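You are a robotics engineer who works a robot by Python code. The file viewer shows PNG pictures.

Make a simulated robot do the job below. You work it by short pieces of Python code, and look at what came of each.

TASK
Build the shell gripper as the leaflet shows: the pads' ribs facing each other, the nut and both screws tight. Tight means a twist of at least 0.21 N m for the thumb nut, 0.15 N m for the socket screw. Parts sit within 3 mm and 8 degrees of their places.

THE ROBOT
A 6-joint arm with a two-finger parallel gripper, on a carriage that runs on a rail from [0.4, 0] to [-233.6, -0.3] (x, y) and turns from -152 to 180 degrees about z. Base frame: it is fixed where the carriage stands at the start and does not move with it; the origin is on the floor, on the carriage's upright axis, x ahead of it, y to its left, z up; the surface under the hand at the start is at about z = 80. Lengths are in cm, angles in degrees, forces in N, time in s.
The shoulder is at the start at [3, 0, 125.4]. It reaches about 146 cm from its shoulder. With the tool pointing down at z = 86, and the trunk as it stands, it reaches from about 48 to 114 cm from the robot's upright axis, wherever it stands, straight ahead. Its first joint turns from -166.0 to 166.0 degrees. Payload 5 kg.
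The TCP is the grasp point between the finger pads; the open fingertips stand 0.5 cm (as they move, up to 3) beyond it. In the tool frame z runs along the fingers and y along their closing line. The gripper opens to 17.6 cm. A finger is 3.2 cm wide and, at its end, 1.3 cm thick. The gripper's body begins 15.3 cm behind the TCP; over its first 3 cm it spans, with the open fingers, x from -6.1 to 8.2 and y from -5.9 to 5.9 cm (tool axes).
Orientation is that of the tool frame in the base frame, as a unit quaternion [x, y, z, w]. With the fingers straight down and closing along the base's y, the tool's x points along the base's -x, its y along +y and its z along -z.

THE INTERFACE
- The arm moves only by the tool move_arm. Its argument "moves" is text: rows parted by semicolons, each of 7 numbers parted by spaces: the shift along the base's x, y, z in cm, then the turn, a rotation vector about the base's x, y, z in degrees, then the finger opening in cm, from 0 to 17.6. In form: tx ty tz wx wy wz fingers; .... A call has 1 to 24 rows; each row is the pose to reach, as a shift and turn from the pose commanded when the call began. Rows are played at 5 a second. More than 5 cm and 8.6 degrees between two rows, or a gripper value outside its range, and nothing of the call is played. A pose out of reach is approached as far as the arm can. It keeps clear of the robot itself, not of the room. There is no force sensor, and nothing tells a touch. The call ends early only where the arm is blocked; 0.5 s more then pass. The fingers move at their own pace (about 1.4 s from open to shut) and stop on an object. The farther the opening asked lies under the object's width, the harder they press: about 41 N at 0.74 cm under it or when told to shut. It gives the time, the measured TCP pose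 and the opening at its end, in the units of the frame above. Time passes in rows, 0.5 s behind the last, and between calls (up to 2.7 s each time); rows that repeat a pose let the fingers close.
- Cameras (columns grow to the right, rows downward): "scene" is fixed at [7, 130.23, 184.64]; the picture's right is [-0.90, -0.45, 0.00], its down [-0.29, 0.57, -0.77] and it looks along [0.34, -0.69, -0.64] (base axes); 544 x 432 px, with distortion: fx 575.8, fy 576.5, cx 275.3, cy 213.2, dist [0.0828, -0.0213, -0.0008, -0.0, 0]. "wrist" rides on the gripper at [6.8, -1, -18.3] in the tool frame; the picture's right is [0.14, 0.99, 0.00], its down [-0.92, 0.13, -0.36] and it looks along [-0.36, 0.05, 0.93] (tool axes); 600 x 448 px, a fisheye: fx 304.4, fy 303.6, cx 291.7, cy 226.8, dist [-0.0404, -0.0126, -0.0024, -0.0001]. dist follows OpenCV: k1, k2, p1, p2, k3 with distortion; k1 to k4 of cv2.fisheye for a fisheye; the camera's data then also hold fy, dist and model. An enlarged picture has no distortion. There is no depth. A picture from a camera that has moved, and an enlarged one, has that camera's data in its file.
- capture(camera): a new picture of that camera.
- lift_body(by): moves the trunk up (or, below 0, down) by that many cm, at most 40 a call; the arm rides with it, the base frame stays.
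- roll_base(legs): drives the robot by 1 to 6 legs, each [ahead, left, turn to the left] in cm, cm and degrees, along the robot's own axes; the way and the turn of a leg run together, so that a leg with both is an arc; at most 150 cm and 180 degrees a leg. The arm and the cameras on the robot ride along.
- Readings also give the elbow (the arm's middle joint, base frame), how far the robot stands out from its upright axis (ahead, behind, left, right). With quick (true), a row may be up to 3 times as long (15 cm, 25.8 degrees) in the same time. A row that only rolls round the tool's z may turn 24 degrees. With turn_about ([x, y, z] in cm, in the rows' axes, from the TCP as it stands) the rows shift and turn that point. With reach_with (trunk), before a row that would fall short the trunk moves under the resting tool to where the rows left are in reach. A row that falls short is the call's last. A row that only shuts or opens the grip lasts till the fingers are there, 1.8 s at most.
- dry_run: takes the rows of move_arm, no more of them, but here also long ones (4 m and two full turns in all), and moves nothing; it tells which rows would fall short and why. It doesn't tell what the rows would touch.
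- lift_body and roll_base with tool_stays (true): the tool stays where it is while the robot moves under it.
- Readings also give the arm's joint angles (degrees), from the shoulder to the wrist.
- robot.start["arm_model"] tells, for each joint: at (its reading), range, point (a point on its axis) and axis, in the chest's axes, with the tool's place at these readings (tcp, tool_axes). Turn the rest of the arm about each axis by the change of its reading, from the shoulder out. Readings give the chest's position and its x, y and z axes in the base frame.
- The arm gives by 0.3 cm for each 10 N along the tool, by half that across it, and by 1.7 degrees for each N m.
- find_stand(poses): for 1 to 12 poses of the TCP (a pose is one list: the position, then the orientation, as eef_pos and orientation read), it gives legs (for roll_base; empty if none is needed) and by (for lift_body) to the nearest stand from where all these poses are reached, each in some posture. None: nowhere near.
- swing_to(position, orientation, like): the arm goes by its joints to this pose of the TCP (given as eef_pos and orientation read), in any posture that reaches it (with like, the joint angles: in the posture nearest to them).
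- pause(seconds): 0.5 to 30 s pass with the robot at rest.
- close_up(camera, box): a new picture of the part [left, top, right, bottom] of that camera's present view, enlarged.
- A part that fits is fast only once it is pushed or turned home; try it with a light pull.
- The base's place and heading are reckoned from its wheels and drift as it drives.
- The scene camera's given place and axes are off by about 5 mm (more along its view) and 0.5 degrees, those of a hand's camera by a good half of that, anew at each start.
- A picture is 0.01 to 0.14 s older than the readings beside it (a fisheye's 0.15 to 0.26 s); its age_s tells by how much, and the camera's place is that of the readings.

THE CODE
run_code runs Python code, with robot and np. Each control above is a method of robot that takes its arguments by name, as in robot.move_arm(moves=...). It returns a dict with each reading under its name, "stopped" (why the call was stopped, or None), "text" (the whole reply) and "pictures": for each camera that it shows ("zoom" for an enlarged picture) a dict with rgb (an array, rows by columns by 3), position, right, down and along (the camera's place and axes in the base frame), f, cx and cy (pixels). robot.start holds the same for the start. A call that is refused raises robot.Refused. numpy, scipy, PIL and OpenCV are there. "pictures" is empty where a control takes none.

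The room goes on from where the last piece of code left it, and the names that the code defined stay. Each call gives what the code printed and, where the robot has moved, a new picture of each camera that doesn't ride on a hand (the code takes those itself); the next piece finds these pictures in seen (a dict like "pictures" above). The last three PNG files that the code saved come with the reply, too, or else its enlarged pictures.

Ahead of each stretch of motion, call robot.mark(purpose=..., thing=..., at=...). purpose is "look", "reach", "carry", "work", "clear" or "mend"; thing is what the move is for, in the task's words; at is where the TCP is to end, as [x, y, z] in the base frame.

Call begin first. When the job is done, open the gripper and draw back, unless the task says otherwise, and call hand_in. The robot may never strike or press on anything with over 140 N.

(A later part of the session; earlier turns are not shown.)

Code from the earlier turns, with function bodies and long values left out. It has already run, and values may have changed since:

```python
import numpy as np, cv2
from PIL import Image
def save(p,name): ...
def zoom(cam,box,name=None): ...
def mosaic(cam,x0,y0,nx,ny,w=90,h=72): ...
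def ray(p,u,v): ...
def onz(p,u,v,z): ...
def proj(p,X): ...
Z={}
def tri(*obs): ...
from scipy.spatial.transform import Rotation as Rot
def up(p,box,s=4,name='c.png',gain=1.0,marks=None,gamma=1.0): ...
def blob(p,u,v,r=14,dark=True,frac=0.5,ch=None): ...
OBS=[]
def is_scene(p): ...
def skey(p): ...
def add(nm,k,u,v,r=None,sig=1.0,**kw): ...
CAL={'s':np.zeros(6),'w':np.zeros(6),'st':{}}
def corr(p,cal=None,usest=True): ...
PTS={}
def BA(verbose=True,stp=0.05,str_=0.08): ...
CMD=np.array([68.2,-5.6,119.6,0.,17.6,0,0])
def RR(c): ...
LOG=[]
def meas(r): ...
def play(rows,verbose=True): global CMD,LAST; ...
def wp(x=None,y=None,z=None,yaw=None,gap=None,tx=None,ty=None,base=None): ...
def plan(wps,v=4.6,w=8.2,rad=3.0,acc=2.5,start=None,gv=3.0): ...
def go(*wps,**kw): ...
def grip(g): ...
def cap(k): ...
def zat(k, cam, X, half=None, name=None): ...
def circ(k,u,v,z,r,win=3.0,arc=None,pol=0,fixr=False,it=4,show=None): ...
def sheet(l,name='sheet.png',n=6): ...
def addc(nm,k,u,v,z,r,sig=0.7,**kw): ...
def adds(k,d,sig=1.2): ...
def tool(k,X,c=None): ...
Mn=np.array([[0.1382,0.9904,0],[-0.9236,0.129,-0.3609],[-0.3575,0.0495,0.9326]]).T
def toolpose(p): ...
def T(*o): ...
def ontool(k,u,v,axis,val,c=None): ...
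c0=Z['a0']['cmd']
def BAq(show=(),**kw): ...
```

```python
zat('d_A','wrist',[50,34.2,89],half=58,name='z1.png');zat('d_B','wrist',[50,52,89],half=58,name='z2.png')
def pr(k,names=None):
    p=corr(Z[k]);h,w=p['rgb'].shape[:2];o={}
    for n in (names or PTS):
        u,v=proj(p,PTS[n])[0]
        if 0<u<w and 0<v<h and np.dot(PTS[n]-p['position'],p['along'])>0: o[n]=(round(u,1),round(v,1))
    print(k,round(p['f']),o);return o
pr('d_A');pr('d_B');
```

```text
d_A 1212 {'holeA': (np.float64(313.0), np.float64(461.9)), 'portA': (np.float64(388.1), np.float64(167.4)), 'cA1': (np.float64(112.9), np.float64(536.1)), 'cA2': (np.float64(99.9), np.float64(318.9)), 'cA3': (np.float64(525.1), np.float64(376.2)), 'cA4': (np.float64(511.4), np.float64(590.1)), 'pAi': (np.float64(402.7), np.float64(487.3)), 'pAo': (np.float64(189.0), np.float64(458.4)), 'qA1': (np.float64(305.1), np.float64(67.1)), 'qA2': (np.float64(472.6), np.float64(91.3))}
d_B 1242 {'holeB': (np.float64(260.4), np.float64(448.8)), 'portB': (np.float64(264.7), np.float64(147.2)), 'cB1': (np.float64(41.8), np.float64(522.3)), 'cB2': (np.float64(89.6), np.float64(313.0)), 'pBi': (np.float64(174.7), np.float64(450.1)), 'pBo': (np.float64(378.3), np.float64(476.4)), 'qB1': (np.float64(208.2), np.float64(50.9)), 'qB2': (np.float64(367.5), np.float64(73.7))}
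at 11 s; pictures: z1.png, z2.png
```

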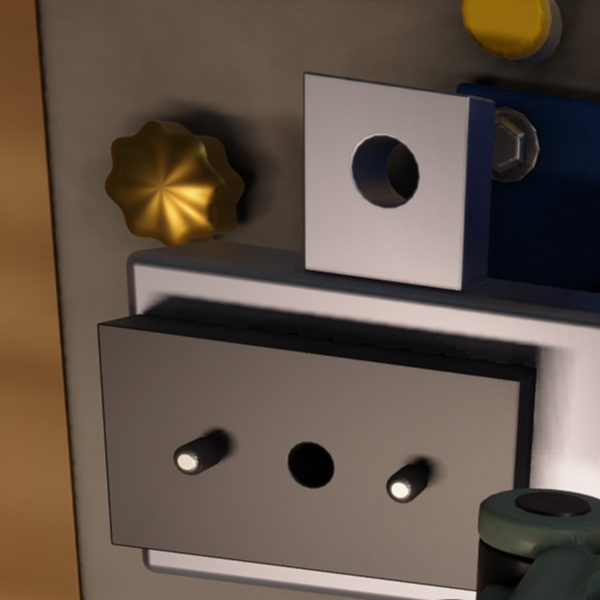

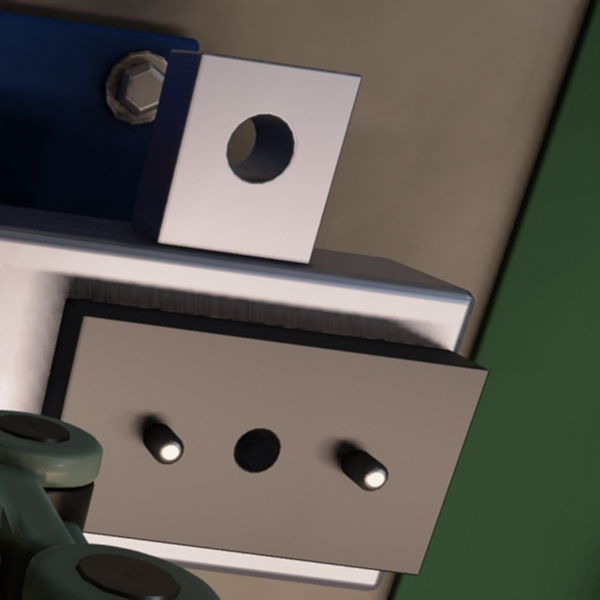

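```python
SH=[]
addc('holeA','d_A',311,465,89.87,.45,pol=1);addc('portA','d_A',385,171,87.77,.65,pol=1);addc('holeB','d_B',257,450,89.87,.45,pol=1);addc('portB','d_B',260,148,87.77,.65,pol=1)
addc('pAo','d_A',187,461,90.75,.18,pol=-1,win=2.5);addc('pAi','d_A',400,490,90.75,.18,pol=-1,win=2.5);addc('pBi','d_B',170,451,90.75,.18,pol=-1,win=2.5);addc('pBo','d_B',374,478,90.75,.18,pol=-1,win=2.5)
adds('d_A',dict(cA1=(111,543),cA2=(98,323),cA3=(521,380),qA1=(304,72),qA2=(469,96)),1.5)
adds('d_B',dict(cB2=(84,316),qB1=(203,53),qB2=(362,75)),1.5)
zat('d_p1','wrist',CMD[:3]+[-8.5,0,1.5],half=50,name='z1.png');zat('d_p2','wrist',CMD[:3]+[8.5,0,1.5],half=50,name='z2.png')
addc('Dbar0','d_bar',286,308,92.4,.48,pol=1,win=3);addc('Dbar2','d_bar',264,466,92.4,.38,pol=1,win=3)
BAq(['stud','pinP','pinM','holeA','holeB'],stp=.07,str_=.12)
sheet(SH)
```

```text
holeA d_A [310.114 464.866] [52.416 33.845  0.449]
portA d_A [384.785 171.771] [46.933 34.541  0.655]
holeB d_B [256.846 450.089] [52.37  52.28   0.452]
portB d_B [260.034 148.686] [46.857 51.558  0.659]
pAo d_A [187.218 461.736] [52.42  31.874  0.182]
pAi d_A [398.942 489.837] [52.416 35.822  0.157]
pBi d_B [170.264 450.132] [52.346 50.263  0.192]
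pBo d_B [374.747 477.2  ] [52.34  54.281  0.199]
Dbar0 d_bar [285.292 308.022] [52.412 42.899  0.505]
Dbar2 d_bar [263.102 466.567] [55.017 42.91   0.389]
scene [ 0.315  0.252  0.425  0.459  0.461 -0.378] wrist [ 0.093  0.113 -0.195 -0.031  0.009  0.188]
  d0 [-0.003  0.022  0.016 -0.006  0.047 -0.102] cam in cmd tool [  6.682  -0.981 -18.519] [0.022 0.066 0.123]
  a0 [-0.014  0.02  -0.067 -0.006  0.006  0.105] cam in cmd tool [  6.936  -0.873 -18.485] [ 0.009 -0.214 -0.032]
  w1 [-0.008 -0.027 -0.015 -0.046 -0.104  0.023] cam in cmd tool [  6.776  -0.85  -18.398] [-0.023 -0.126  0.149]
  b0 [ 0.01   0.001  0.076 -0.041  0.063 -0.051] cam in cmd tool [  6.717  -0.939 -18.379] [-0.377 -0.099  0.16 ]
stud [52.33  43.051 90.795]
pinP [54.937 43.063 89.271]
pinM [49.745 43.048 89.273]
holeA [52.348 33.856 89.879]
holeB [52.329 52.293 89.88 ]
  big cB1 s_B [-2.428 -0.009]
at 11 s; pictures: z1.png, z2.png, sheet.png
```

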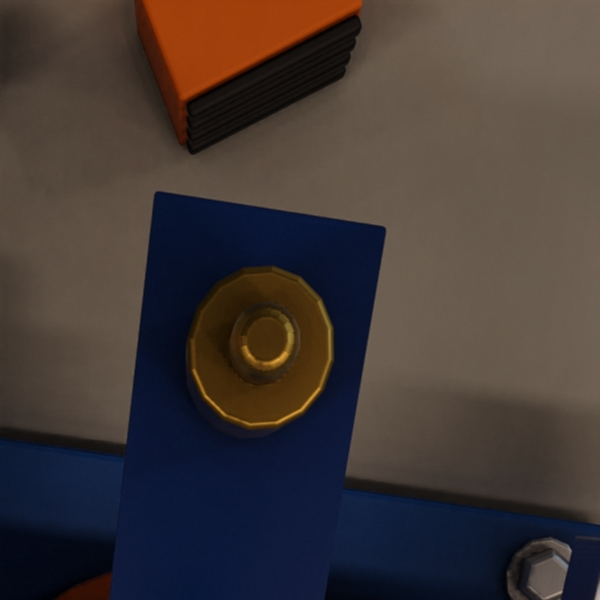

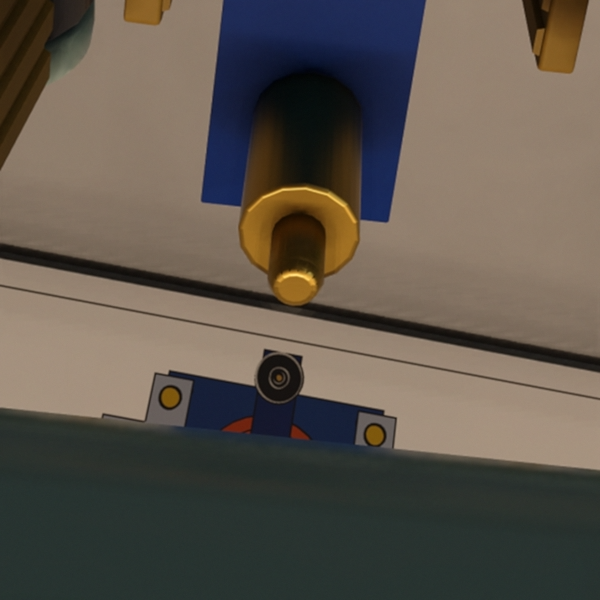

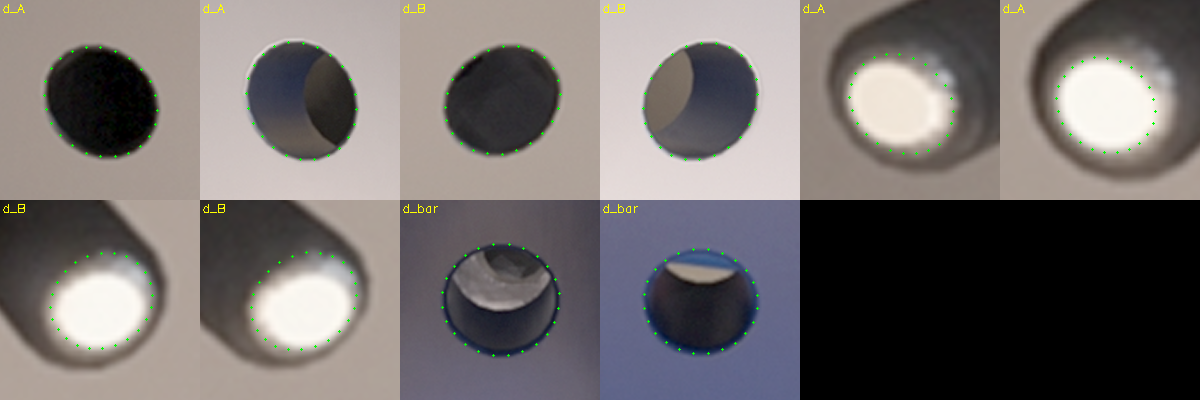

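```python
a,e1=T(('d_p1',266,338),('d_s',476,207));b,e2=T(('d_p2',295,287),('d_s',75,73.5))
print(a,e1,b,e2,np.linalg.norm(a-b),(a+b)/2,np.degrees(np.arctan2((b-a)[1],(b-a)[0])),np.degrees(np.arctan2((b-a)[2],(b-a)[0])))
print(T(('d_bar',310,134),('d_s',332,236)))
zt=(a+b)[2]/2-3.92
for uv in [(285.3,308),(263.1,466.6),(310,134.5)]: print(onz(corr(Z['d_bar']),*uv,zt))
print(LAST['eef_pos'])
up(Z['d_s'],[30,50,130,180],5,'z1.png',gamma=.7,marks=[(75,73.5)]);up(Z['d_s'],[300,180,540,360],4,'z2.png',gamma=.6,marks=[(476,207),(332,236)]);
```

```text
[43.805 42.896 96.493] [0.003, 0.003] [60.841 42.941 96.387] [0.013, 0.013] 17.036912713587984 [52.323 42.918 96.44 ] 0.15005295803114713 -0.35517206172222526
(array([49.715, 42.914, 92.503]), [0.002, 0.002])
[52.321 42.913 92.52 ]
[54.913 42.919 92.52 ]
[49.717 42.914 92.52 ]
[52.44, 42.87, 94.62]
at 11 s; pictures: z1.png, z2.png
```

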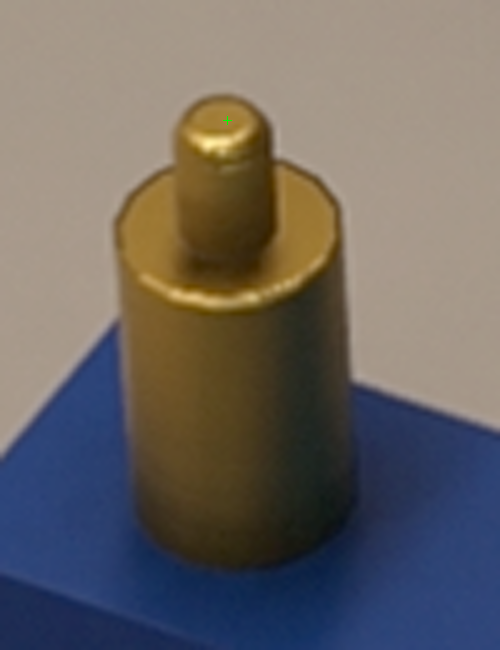

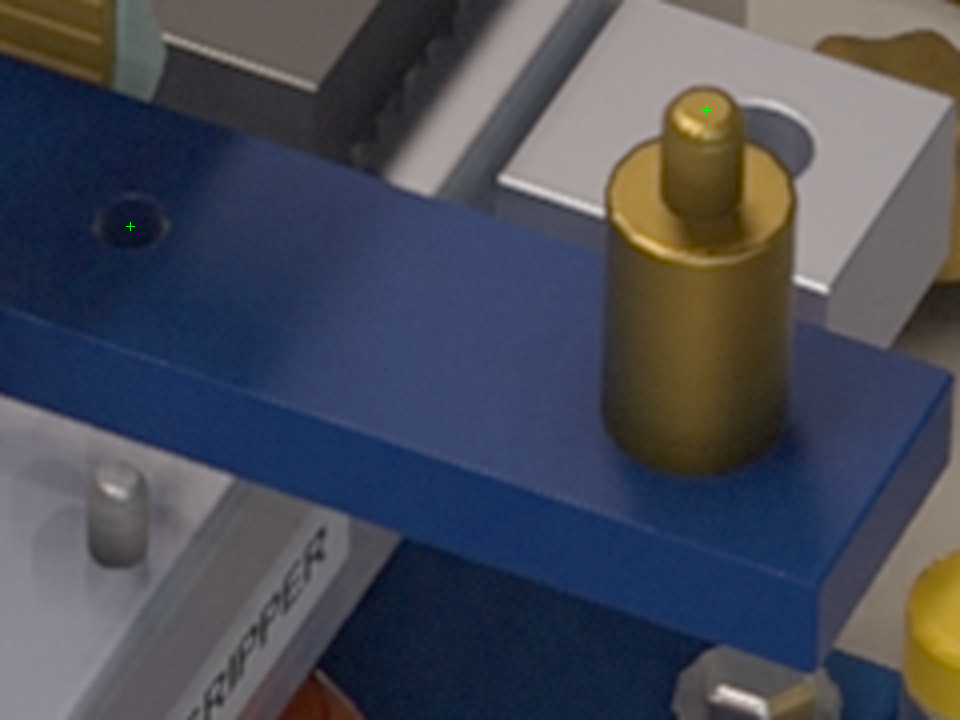

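```python
go(wp(52.355,43.245,94.2),wp(52.355,43.245,92.6),v=1.0,rad=.3)
zat('e_bar','wrist',CMD[:3]-[0,0,2.3],half=60,name='z2.png')
zat('e_s','scene',[52.34,43.1,92.3],name='z3.png')
print(T(('e_bar',*(np.array([310,134.5])+[Z['e_bar']['cx']-Z['d_bar']['cx'],Z['e_bar']['cy']-Z['d_bar']['cy']])),('e_s',332,236)))
```

```text
t 12.2 cmd [52.355 43.245 92.6    0.     2.3  ] dpos [ 0.045 -0.105 -0.05 ] drot [ 0.    -0.229  0.   ] gap 3.2 j7 41.8 stop None
(array([49.476, 43.13 , 92.42 ]), [0.123, 0.123])
at 12 s; pictures: scene, z2.png, z3.png
```

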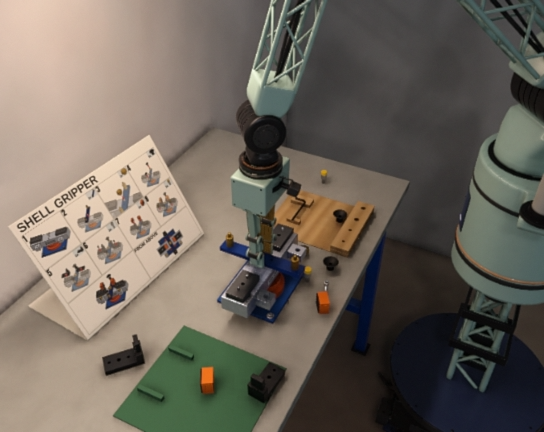

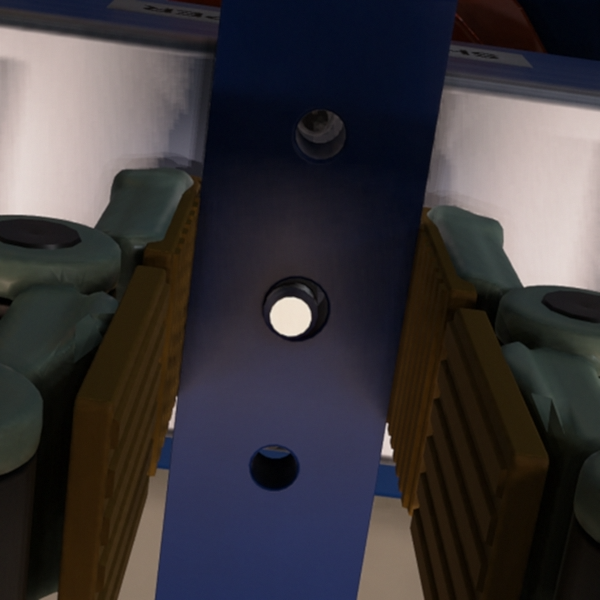

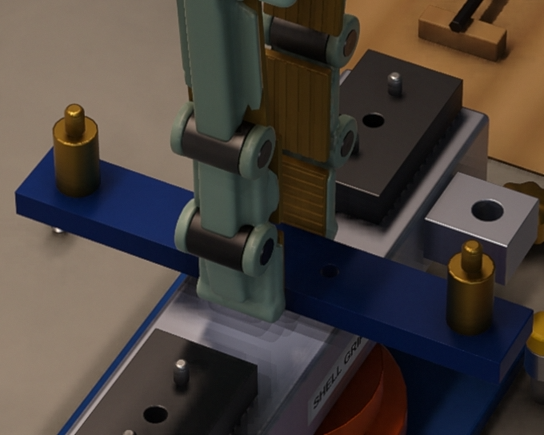

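```python
go(wp(52.35,43.2,91.25),v=0.6)
zat('f_bar','wrist',CMD[:3]-[0,0,2.3],half=60,name='z2.png')
zat('f_s','scene',[52.34,43.1,92.3],name='z3.png')
```

```text
t 13.3 cmd [52.35 43.2  91.25  0.    2.3 ] dpos [ 0.03 -0.07  0.27] drot [ 0.    -0.229  0.   ] gap 3.2 j7 41.8 stop None
at 13 s; pictures: scene, z2.png, z3.png
```

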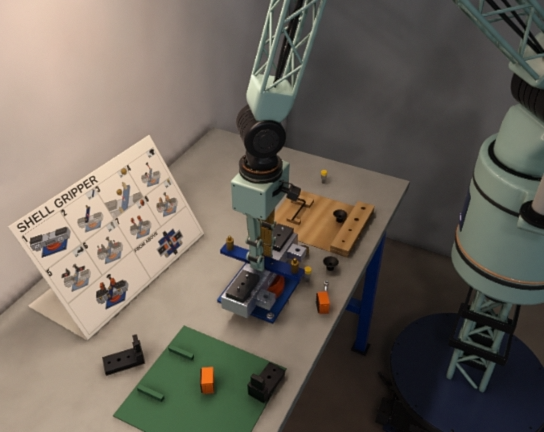

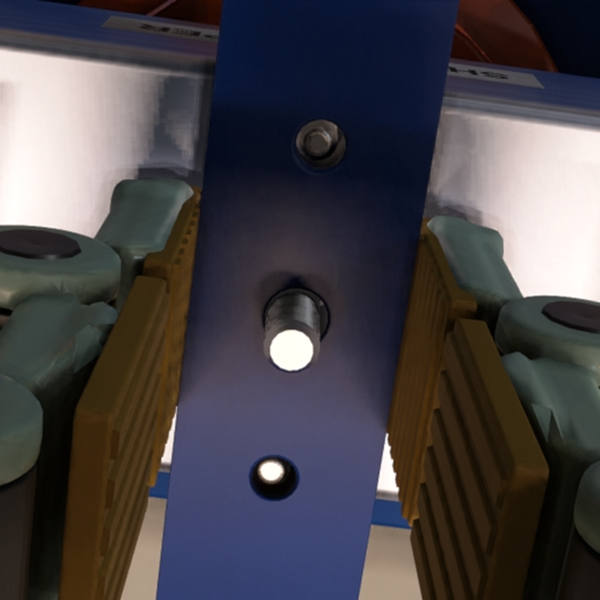

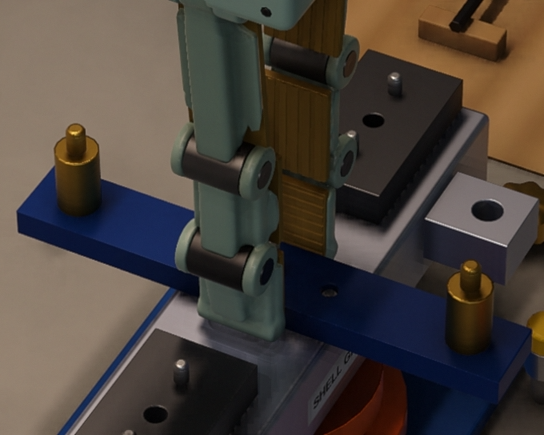

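```python
print('nut',T(('d_A',163,186),('a_A',133,208),('w2',160,472)))
print('cup2 hole',T(('a_A',375,202),('w2',296,236),('small',333,109)))
print('cup1 hole',T(('wboard',189,336),('board',358,220)))
print('screw2',T(('a_A',457,405),('w2',531,197),('small',310,215)))
print('plug2',T(('w2',470,352),('small',201,139),('s_A',440,329)))
print('screw1',T(('body',99,119),('wbody',190,575),('a0',255,131)))
print('plug1',T(('board',290,29),('wfar',39,441)))
zat('f_nut','wrist',[47.5,28.5,82],half=50,name='z1.png')
up(Z['d_A'],[80,90,280,290],4,'z2.png',gamma=.6)
up(Z['w2'],[85,410,225,550],5,'z3.png',gamma=.6);
```

```text
nut (array([48.162, 27.234, 81.549]), [0.103, 0.099, 0.102])
cup2 hole (array([39.901, 29.306, 81.5  ]), [0.032, 0.011, 0.042])
cup1 hole (array([44.706, 10.713, 81.85 ]), [0.026, 0.026])
screw2 (array([38.036, 36.615, 82.573]), [0.034, 0.027, 0.031])
plug2 (array([43.381, 35.743, 83.904]), [0.057, 0.062, 0.056])
screw1 (array([66.291, 36.088, 82.535]), [0.026, 0.027, 0.043])
plug1 (array([55.729, -4.15 , 83.851]), [0.018, 0.018])
at 13 s; pictures: z1.png, z2.png, z3.png
```

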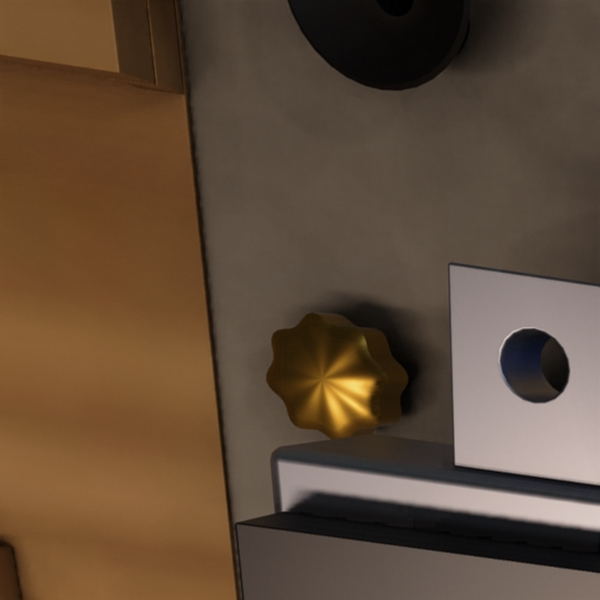

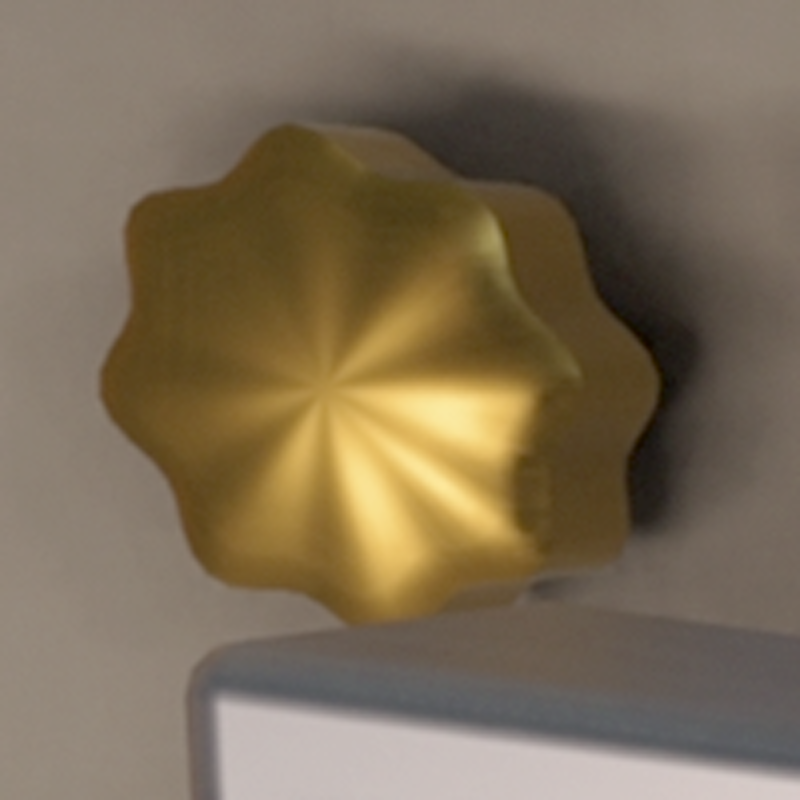

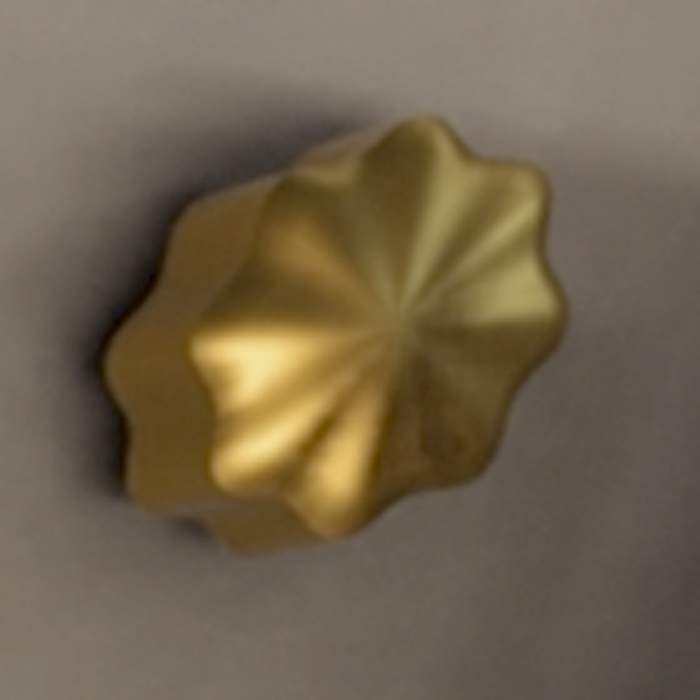

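```python
X,e=T(('d_A',160.9,186.4),('w2',164.6,474.6),('a_A',135,208));print(X,e)
X,e=T(('d_A',160.9,186.4),('w2',164.6,474.6));print(X,e)
NUT=X
for zz in [X[2]-.15,X[2]-.3]:
  P=[]
  for uv in [(100,385),(295,125),(135,200),(210,575),(578,378),(480,200)]:
    q=onz(corr(Z['d_A']),80+uv[0]/4-.4,90+uv[1]/4-.4,zz);d=q-X;P.append(q);print(zz,round(np.hypot(*d[:2]),3),round(np.degrees(np.arctan2(d[1],d[0])),1))
print('bottom of lobes',[ (z,np.hypot(*(onz(corr(Z['d_A']),80+660/4,90+388/4,z)-X)[:2])) for z in (80,80.2,80.4,80.6)])
print('body corner',onz(corr(Z['d_A']),133,262,88.39),onz(corr(Z['d_A']),143,572,88.39))
print('board edge',onz(corr(Z['f_nut']),186,95,80),onz(corr(Z['f_nut']),235,520,80))
print('plate',onz(corr(Z['d_A']),458,88,81))
up(Z['a_A'],[70,140,200,280],5,'z1.png',gamma=.6,marks=proj(corr(Z['a_A']),X));up(Z['s_A'],[380,160,480,270],6,'z2.png',gamma=.6,marks=proj(corr(Z['s_A']),X));
```

```text
[48.204 27.305 81.786] [0.078, 0.036, 0.092]
[48.192 27.365 81.748] [0.025, 0.025]
81.5984500718993 1.441 -81.6
81.5984500718993 1.45 -173.0
81.5984500718993 1.452 -127.5
81.5984500718993 1.487 -33.4
81.5984500718993 1.486 98.8
81.5984500718993 1.48 142.1
81.4484500718993 1.519 -81.5
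81.4484500718993 1.455 -170.2
81.4484500718993 1.508 -125.5
81.4484500718993 1.544 -35.3
81.4484500718993 1.422 98.8
81.4484500718993 1.435 144.0
bottom of lobes [(80, np.float64(1.3298878203356665)), (80.2, np.float64(1.4119548929584673)), (80.4, np.float64(1.4940592093772993)), (80.6, np.float64(1.5761949494921024))]
body corner [49.16  29.891 88.39 ] [55.626 29.765 88.39 ]
board edge [42.384 23.784 80.   ] [52.336 23.956 80.   ]
plate [45.023 34.255 81.   ]
at 13 s; pictures: z1.png, z2.png
```

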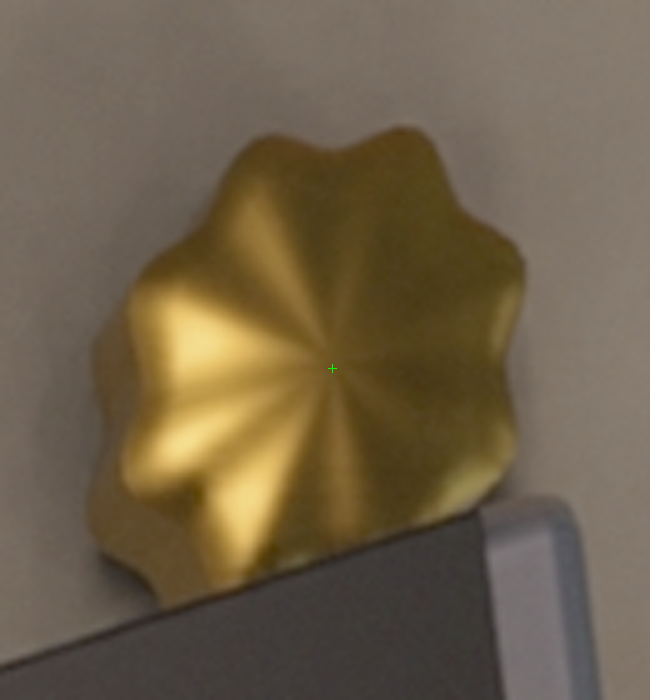

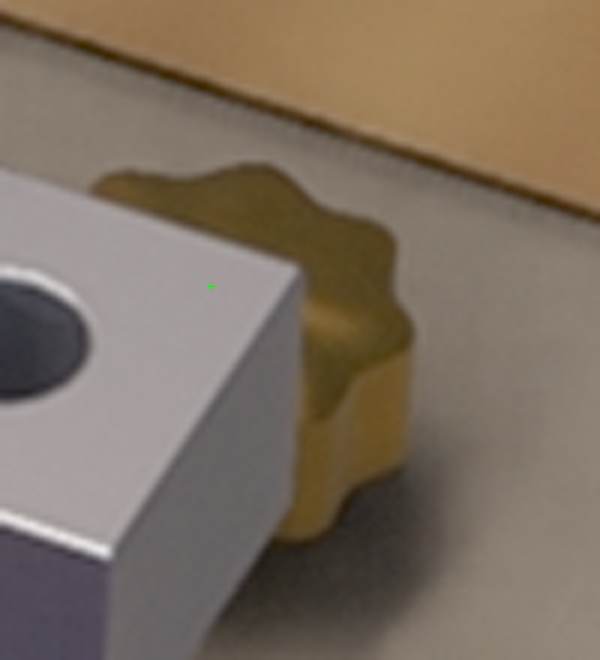

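```python
def toolray(k,u,v,c,mir=(1,1,1)):
    p=corr(Z[k]);return RR(c).inv().apply(p['position']-c[:3])*mir,RR(c).inv().apply(ray(p,u,v))*mir
def isect(*ls):
    A=sum(np.eye(3)-np.outer(d,d) for o,d in ls);b=sum((np.eye(3)-np.outer(d,d))@o for o,d in ls);return np.linalg.solve(A,b)
print('knuckle disc centre (gap 5.5)',isect(toolray('a_f',281,337,c0,(-1,1,1)),toolray('a_bar',512,149,c0)))
K=isect(toolray('a_f',281,337,c0,(-1,1,1)),toolray('a_bar',512,149,c0))
for uv in [(575,165),(441,150)]: print('rim',ontool('a_bar',*uv,0,K[0]-.3,c0))
print('2nd disc',isect(toolray('a_f',277,229,c0,(-1,1,1)),toolray('a0',394,251,c0)))
# jaw dimensions
for nm,a,b in [('h_out',(416,146),(249,195)),('h_mid',(391,180),(246,241)),('tab1',(312,162),(281,404)),('tab2',(368,193),(360,393)),('tab3',(357,211),(358,413)),('tab4',(301,178),(282,422)),('blk',(385,236),(324,338)),('blk2',(369,259),(323,358)),('blk3',(285,214),(219,383))]:
    print(nm,T(('jawB',*a),('a_jB',*b)))
```

```text
knuckle disc centre (gap 5.5) [ 1.764  4.425 -1.476]
rim [ 1.464  5.776 -0.543]
rim [ 1.464  3.472 -0.711]
2nd disc [ 1.715  4.585 -6.505]
h_out (array([38.496, 64.181, 81.598]), [0.025, 0.025])
h_mid (array([38.689, 66.185, 81.611]), [0.04, 0.04])
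tab1 (array([40.444, 69.788, 86.329]), [0.034, 0.034])
tab2 (array([37.738, 70.069, 86.346]), [0.01, 0.01])
tab3 (array([37.775, 70.99 , 86.304]), [0.027, 0.027])
tab4 (array([40.459, 70.636, 86.323]), [0.005, 0.005])
blk (array([37.112, 69.854, 83.521]), [0.039, 0.039])
blk2 (array([37.166, 70.958, 83.381]), [0.057, 0.057])
blk3 (array([41.144, 70.799, 83.62 ]), [0.01, 0.01])
at 13 s; pictures: none, as the robot has not moved
```

```python
robot.mark(purpose='clear',thing='blue bar',at=[52.35,43.2,96])
grip(4.4)
robot.mark(purpose='reach',thing='thumb nut',at=[48.19,27.36,83.4])
go(wp(z=97.5),wp(48.19,27.3,97.5,76.1),wp(48.19,27.33,83.4,76.1,4.2),rad=[2.5,3])
save(cap('g0w'),'z1.png')
zat('g_nut','wrist',NUT,half=50,name='z2.png')
zat('g_s','scene',[50,36,87],name='z3.png')
print(proj(corr(Z['g_nut']),NUT))
```

```text
t 13.9 cmd [52.35 43.2  91.25  0.    4.4 ] dpos [0.   0.07 0.14] drot [ 0.    -0.229  0.   ] gap 4.39 j7 41.8 stop None
t 17.6 cmd [48.19 27.33 83.4  76.1   4.2 ] dpos [0.15 0.   0.06] drot [-0.09  -0.071  0.253] gap 4.2 j7 -45.5 stop None
[[301.182 304.607]]
at 18 s; pictures: scene, z1.png, z2.png, z3.png
```

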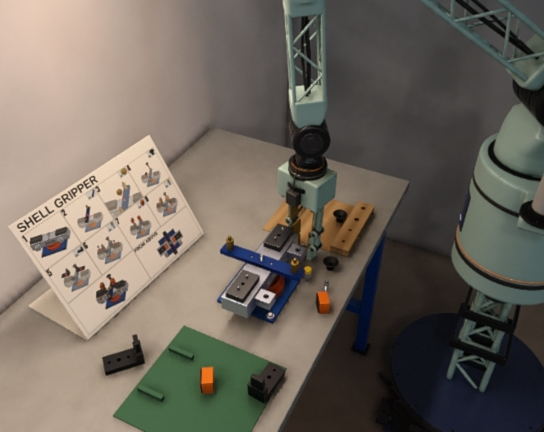

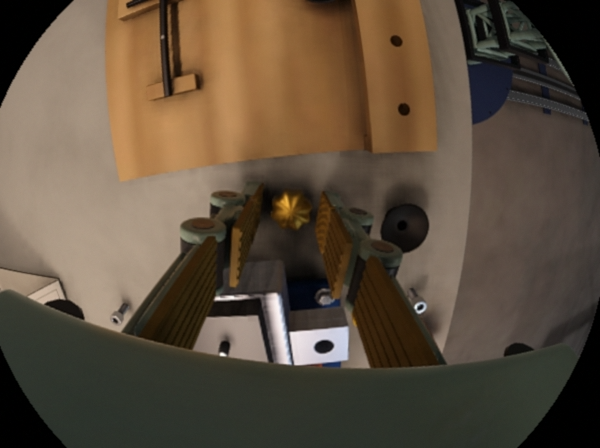

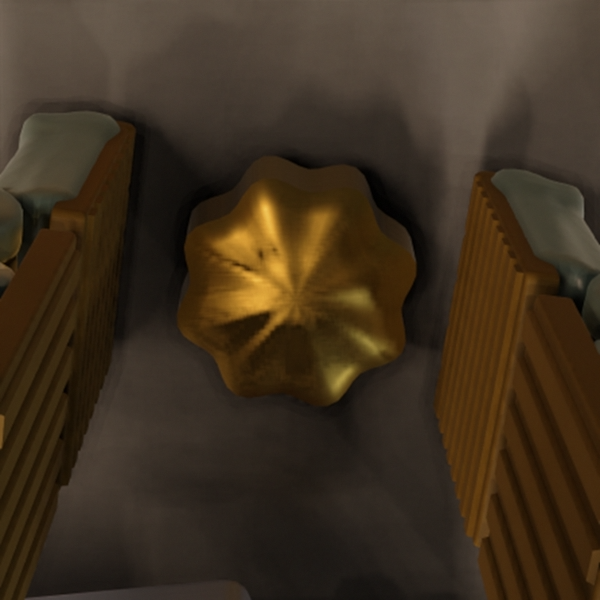

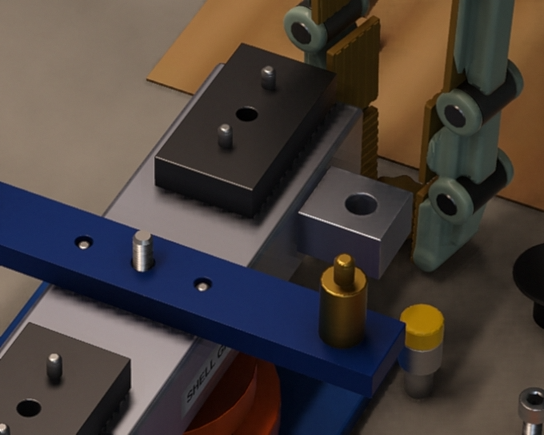

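```python
# nominal camera place in the tool, from all pictures and readings so far
l=[]
for k in Z:
    if 'cmd' in Z[k] and not is_scene(Z[k]):
        for c,r in LOG:
            if np.allclose(c,Z[k]['cmd']):
                R=np.stack([Z[k]['right'],Z[k]['down'],Z[k]['along']],1)@Mn.T
                l.append(tuple(np.round(R.T@(Z[k]['position']-np.array(r['eef_pos'])),3)))
l=np.array(sorted(set(l)));print(l,l.mean(0))
CAMT=(l.mean(0)+[6.8,-.95,-18.3])/2
def camtool():
    d=CAL['w'];return CAMT+Mn@d[:3],Mn@Rot.from_rotvec(np.radians(d[3:])).as_matrix()
def tray(k,u,v):
    p=dict(Z[k]);o,R=camtool();p['right'],p['down'],p['along']=R.T;return o,ray(p,u,v)
def intool(k,u,v,val,axis=2):
    o,d=tray(k,u,v);return o+d*(val-o[axis])/d[axis]
def tproj(k,X):
    p=dict(Z[k]);o,R=camtool();p['position']=o;p['right'],p['down'],p['along']=R.T;return proj(p,X)
print(camtool()[0])
print('bar hole',intool('d_bar',285.3,308,2.1))
print('nut',intool('g_nut',297,299,1.75))
for uv in [(134,126),(114,345),(476,174),(436,400)]: print(intool('g_nut',*uv,2.9))
up(Z['g_nut'],[160,140,440,420],3,'z1.png',gamma=.6,marks=[(297,299)]);
```

```text
[[  6.698  -0.918 -18.061]
 [  6.714  -0.882 -18.277]
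 [  6.752  -0.93  -18.17 ]
 [  6.753  -0.879 -18.207]
 [  6.763  -0.937 -18.18 ]
 [  6.815  -0.88  -18.255]
 [  6.844  -0.823 -18.313]] [  6.763  -0.893 -18.209]
[  6.759  -0.824 -18.477]
bar hole [ 0.068 -0.004  2.1  ]
nut [0.072 0.098 1.75 ]
[ 1.628 -2.123  2.9  ]
[-1.237 -2.085  2.9  ]
[1.598 2.119 2.9  ]
[-1.43   2.119  2.9  ]
at 18 s; pictures: z1.png
```

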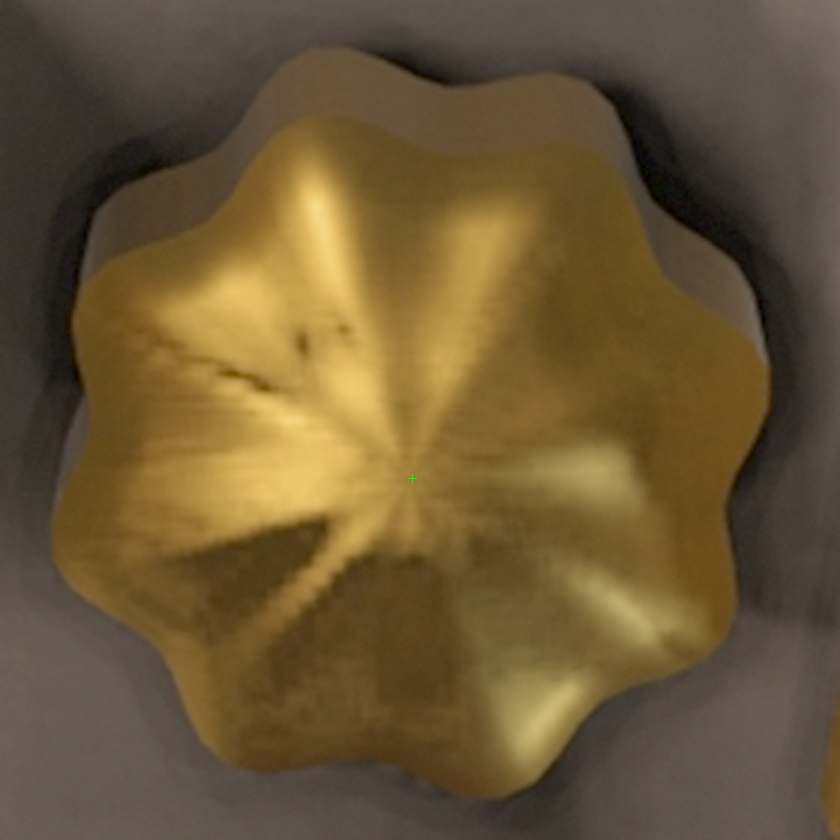

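```python
zat('g_h','wrist',[39.8,18,82.2],half=55);zat('g_cup','wrist',[39.9,29.3,82],half=50);zat('g_sc2','wrist',[38,36.6,82],half=50);zat('g_sc1','wrist',[66.3,36.1,82],half=50);zat('g_port','wrist',PTS['portA'],half=50);zat('g_key','wrist',[56,15,81.8],half=55);zat('g_bc','wrist',PTS['boardc'],half=50)
grip(1.9)
zat('h_nut','wrist',NUT,half=50,name='z2.png')
robot.mark(purpose='carry',thing='thumb nut to the stud',at=[52.34,43.06,94.3])
go(wp(48.19,27.3,97.8,100),wp(52.34,43.06,97.8,195),wp(52.34,43.06,94.8,200),rad=[3,2])
save(cap('i0'),'z1.png')
zat('i_nut','wrist',CMD[:3]-[0,0,2],half=50,name='z2.png')
zat('i_s','scene',CMD[:3]-[0,0,2.3],name='z3.png')
```

```text
t 18.6 cmd [48.19 27.33 83.4  76.1   1.9 ] dpos [ 0.15 -0.02  0.08] drot [-0.09  -0.071  0.253] gap 2.61 j7 -45.4 stop None
t 22.7 cmd [ 52.34  43.06  94.8  200.     1.9 ] dpos [ 0.08  0.02 -0.02] drot [ 0.339  0.06  -0.19 ] gap 2.61 j7 -159.5 stop None
at 23 s; pictures: scene, z1.png, z2.png, z3.png
```

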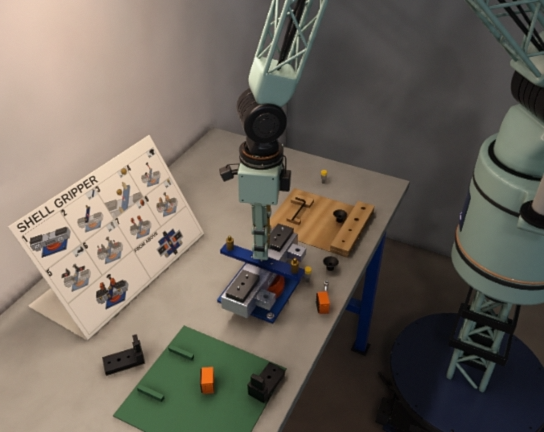

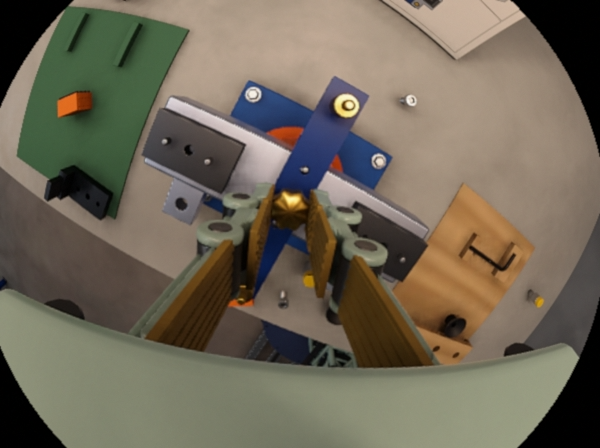

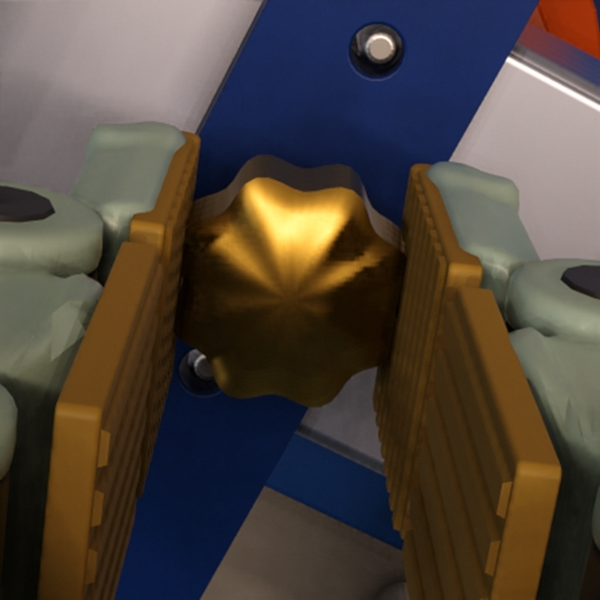

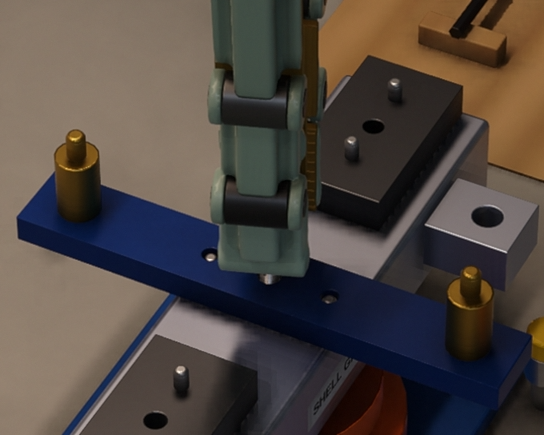

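```python
zat('i_B','wrist',[50.5,52,89],half=58,name='z1.png');zat('i_A','wrist',[53,33,90],half=50,name='z2.png');zat('i_p','wrist',[60.8,43,93],half=50);zat('i_sc1','wrist',[66.3,36.1,82],half=50)
zat('i_jB','wrist',[39,67,83],half=50);zat('i_pad','wrist',[47.5,71,83],half=50)
def pr(k,names=None):
    p=corr(Z[k]);h,w=p['rgb'].shape[:2];o={}
    for n in (names or PTS):
        u,v=proj(p,PTS[n])[0]
        if 0<u<w and 0<v<h and np.dot(PTS[n]-p['position'],p['along'])>0: o[n]=(round(float(u),1),round(float(v),1))
    print(k,round(p['f']),o);return o
for k in ['i_B','i_A','i_nut','g_h','g_port','g_key','g_bc']: pr(k)
Image.fromarray(np.vstack([np.hstack([Z['g_h']['rgb'],Z['g_port']['rgb']]),np.hstack([Z['g_key']['rgb'],Z['g_bc']['rgb']])])).save('z3.png')
```

```text
i_B 1231 {'holeB': (344.1, 247.8), 'portB': (319.4, 484.5), 'cB1': (586.2, 244.2), 'cB2': (496.3, 445.3), 'pBi': (431.9, 306.8), 'pBo': (218.9, 200.7), 'qB1': (361.9, 576.0), 'qB2': (225.6, 514.5)}
i_A 1513 {'holeA': (205.9, 292.7), 'cA1': (469.3, 290.9), 'cA2': (320.5, 482.9), 'cA4': (73.6, 83.6), 'pAi': (120.1, 264.7), 'pAo': (319.9, 365.1), 'qA1': (12.0, 550.2)}
i_nut 1777 {'cA3': (546.6, 525.8), 'pinM': (216.4, 377.7), 'pinP': (387.4, 59.3), 'stud': (298.5, 256.6)}
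g_h 872 {'h3': (242.7, 221.6), 'h4': (229.8, 516.4)}
g_port 1393 {'portA': (277.8, 263.1), 'qA1': (395.9, 154.5), 'qA2': (404.5, 344.1)}
g_key 724 {'keydot': (359.1, 291.7)}
g_bc 1075 {'boardc': (355.8, 331.8)}
at 23 s; pictures: z1.png, z2.png, z3.png
```

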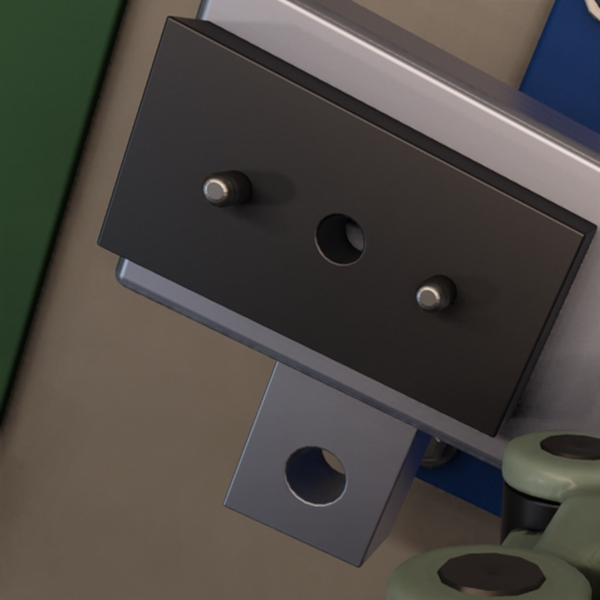

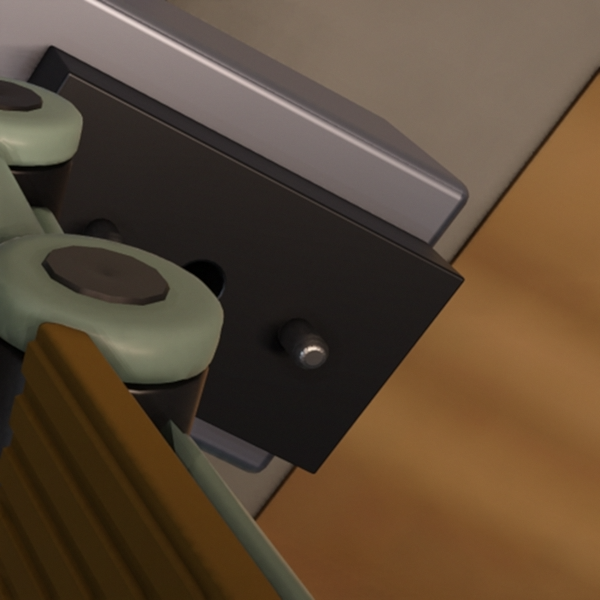

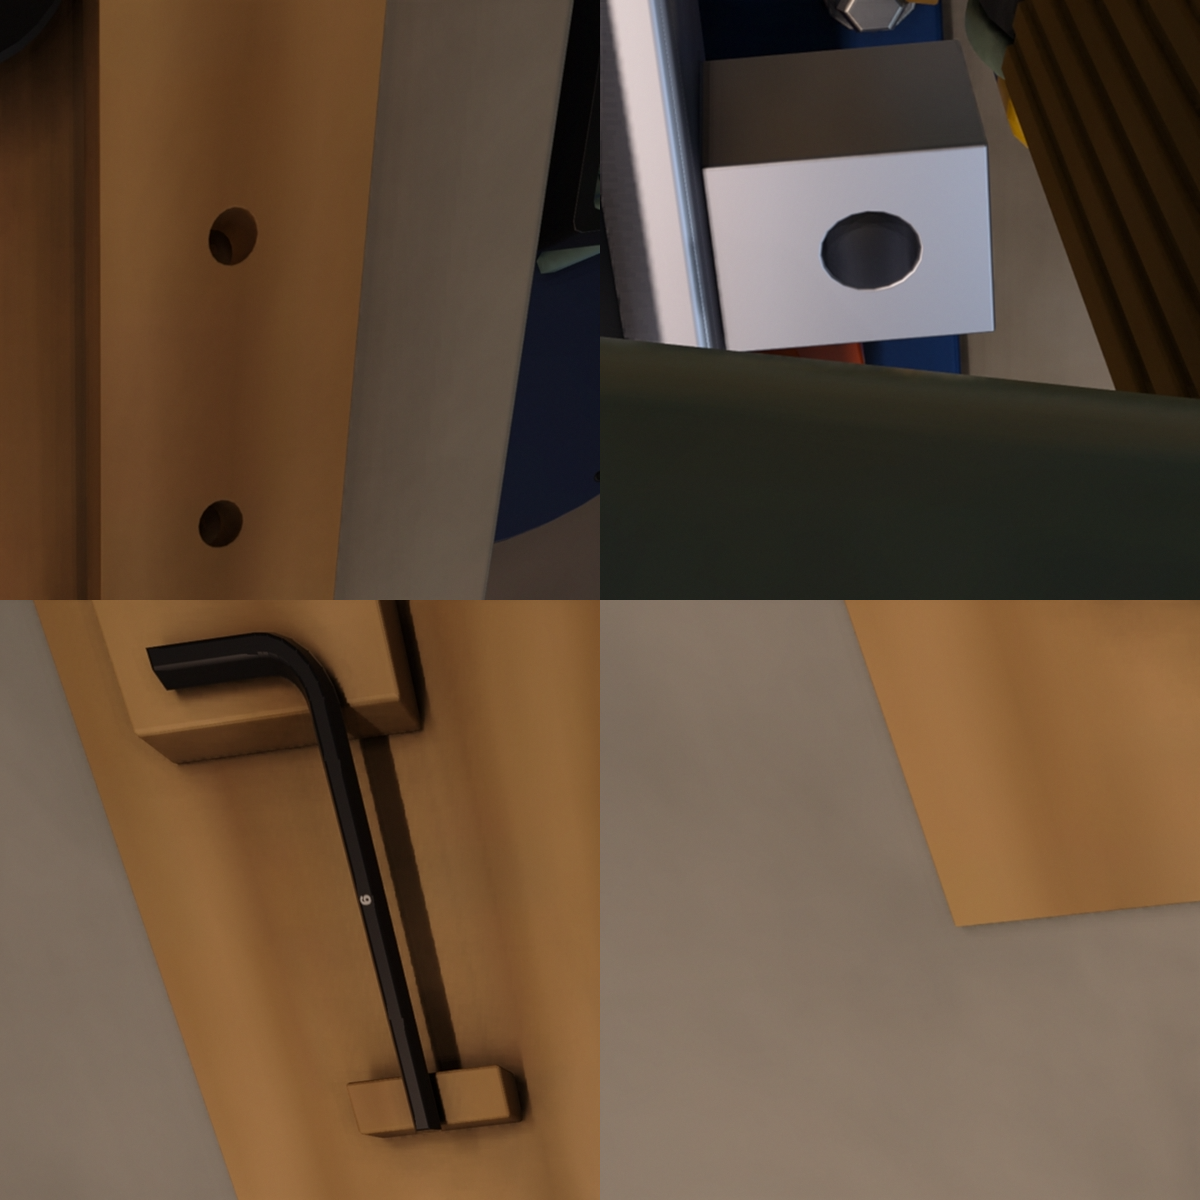

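```python
SH=[]
addc('holeB','i_B',340,239,89.88,.45);addc('portB','i_B',316,476,87.78,.65)
addc('pinP','i_nut',379,47,89.27,.17,pol=-1,win=2.5)
adds('i_B',dict(pBi=(428,297),pBo=(214,190),cB1=(583,235),cB2=(496,436),qB1=(359,567),qB2=(223,505)),1.5)
adds('i_A',dict(cA1=(464,280),cA2=(315,473),cA4=(69,73),pAo=(314,355)),1.5)
adds('i_nut',dict(pinM=(205,366)),2)
adds('g_h',dict(h3=(233,236),h4=(220,523)),2);adds('g_port',dict(portA=(271,250),qA1=(387,146),qA2=(394,330)),2);adds('g_key',dict(keydot=(365,299)),2);adds('g_bc',dict(boardc=(357,326)),2)
adds('g_nut',dict(nut0=(297,299)),2);adds('d_A',dict(nut0=(160.9,186.4)),1.5);adds('w2',dict(nut0=(164.6,474.6)),1.5);adds('a_A',dict(nut0=(136,213)),2)
BAq(['stud','pinP','pinM','holeA','holeB','nut0','boardc'],stp=.07,str_=.12)
print(camtool()[0])
def toolworld(k):
    # true tool pose in the world from the registered camera
    q=corr(Z[k]);o,R=camtool();Rw=np.stack([q['right'],q['down'],q['along']],1)@R.T
    return q['position']-Rw@o,Rw
o,Rw=toolworld('i0');print('tool',o,(Rot.from_matrix(Rw)*RR(CMD).inv()).as_rotvec(degrees=True))
og,Rg=toolworld('g0w');nt=Rg.T@(PTS['nut0']-og);print('nut in tool at pick',nt)
n=intool('i_nut',287,301,nt[2]);print('nut in tool',n,'world top',o+Rw@n,'bottom',o+Rw@(n+[0,0,1.75]))
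up(Z['i_nut'],[160,140,440,420],3,'z1.png',gamma=.6,marks=[(287,301)]);
```

```text
holeB i_B [340.157 238.451] [52.455 52.416  0.447]
portB i_B [315.568 474.847] [46.981 51.734  0.65 ]
pinP i_nut [378.984  46.084] [55.041 43.249  0.179]
scene [ 0.475  0.321  0.25   0.461  0.379 -0.317] wrist [ 0.116  0.141 -0.208 -0.086 -0.011  0.142]
  d0 [-0.009  0.053 -0.037  0.025  0.097 -0.132] cam in cmd tool [  6.67   -0.923 -18.488] [0.018 0.057 0.116]
  g0w [-0.009 -0.042  0.177 -0.011  0.021  0.071] cam in cmd tool [  6.664  -0.981 -18.543] [-0.149 -0.067 -0.03 ]
  i0 [-0.021 -0.04   0.02  -0.025  0.049  0.026] cam in cmd tool [  6.768  -0.75  -18.504] [ 0.271 -0.107  0.339]
  a0 [-0.007  0.033 -0.1   -0.025 -0.023  0.076] cam in cmd tool [  6.904  -0.847 -18.475] [ 0.071 -0.269 -0.039]
  w1 [-0.038 -0.04  -0.031 -0.019 -0.119  0.009] cam in cmd tool [  6.789  -0.837 -18.404] [-0.023 -0.2    0.128]
  b0 [ 0.056  0.033  0.027 -0.03   0.008 -0.086] cam in cmd tool [  6.67   -0.96  -18.351] [-0.294 -0.169  0.158]
stud [52.35  43.114 90.738]
pinP [54.953 43.149 89.203]
pinM [49.748 43.132 89.206]
holeA [52.372 33.908 89.821]
holeB [52.348 52.363 89.823]
nut0 [48.214 27.397 81.648]
boardc [62.327 23.619 79.862]
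[  6.742  -0.799 -18.5  ]
tool [52.325 43.144 94.803] [ 0.295  0.137 -0.203]
nut in tool at pick [0.    0.125 1.795]
nut in tool [-0.031  0.005  1.795] world top [52.293 43.138 93.009] bottom [52.288 43.147 91.259]
at 23 s; pictures: z1.png
```

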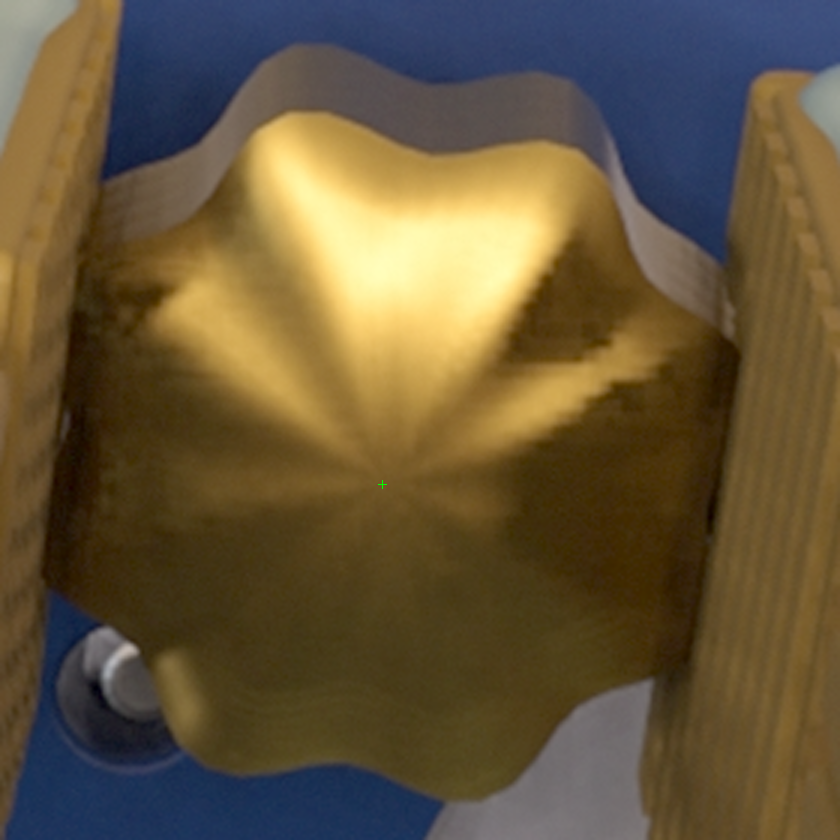

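```python
robot.mark(purpose='work',thing='thumb nut: screw it onto the stud',at=[52.38,43.05,92.9])
go(wp(52.385,43.045,93.95),v=0.4)
zat('j_nut','wrist',CMD[:3]-[0,0,2],half=50,name='z2.png')
zat('j_s','scene',[52.34,43.06,92.5],name='z3.png')
```

```text
t 23.7 cmd [ 52.385  43.045  93.95  200.      1.9  ] dpos [-0.065 -0.015  0.1  ] drot [ 0.358 -0.053 -0.19 ] gap 2.61 j7 -159.5 stop None
at 24 s; pictures: scene, z2.png, z3.png
```

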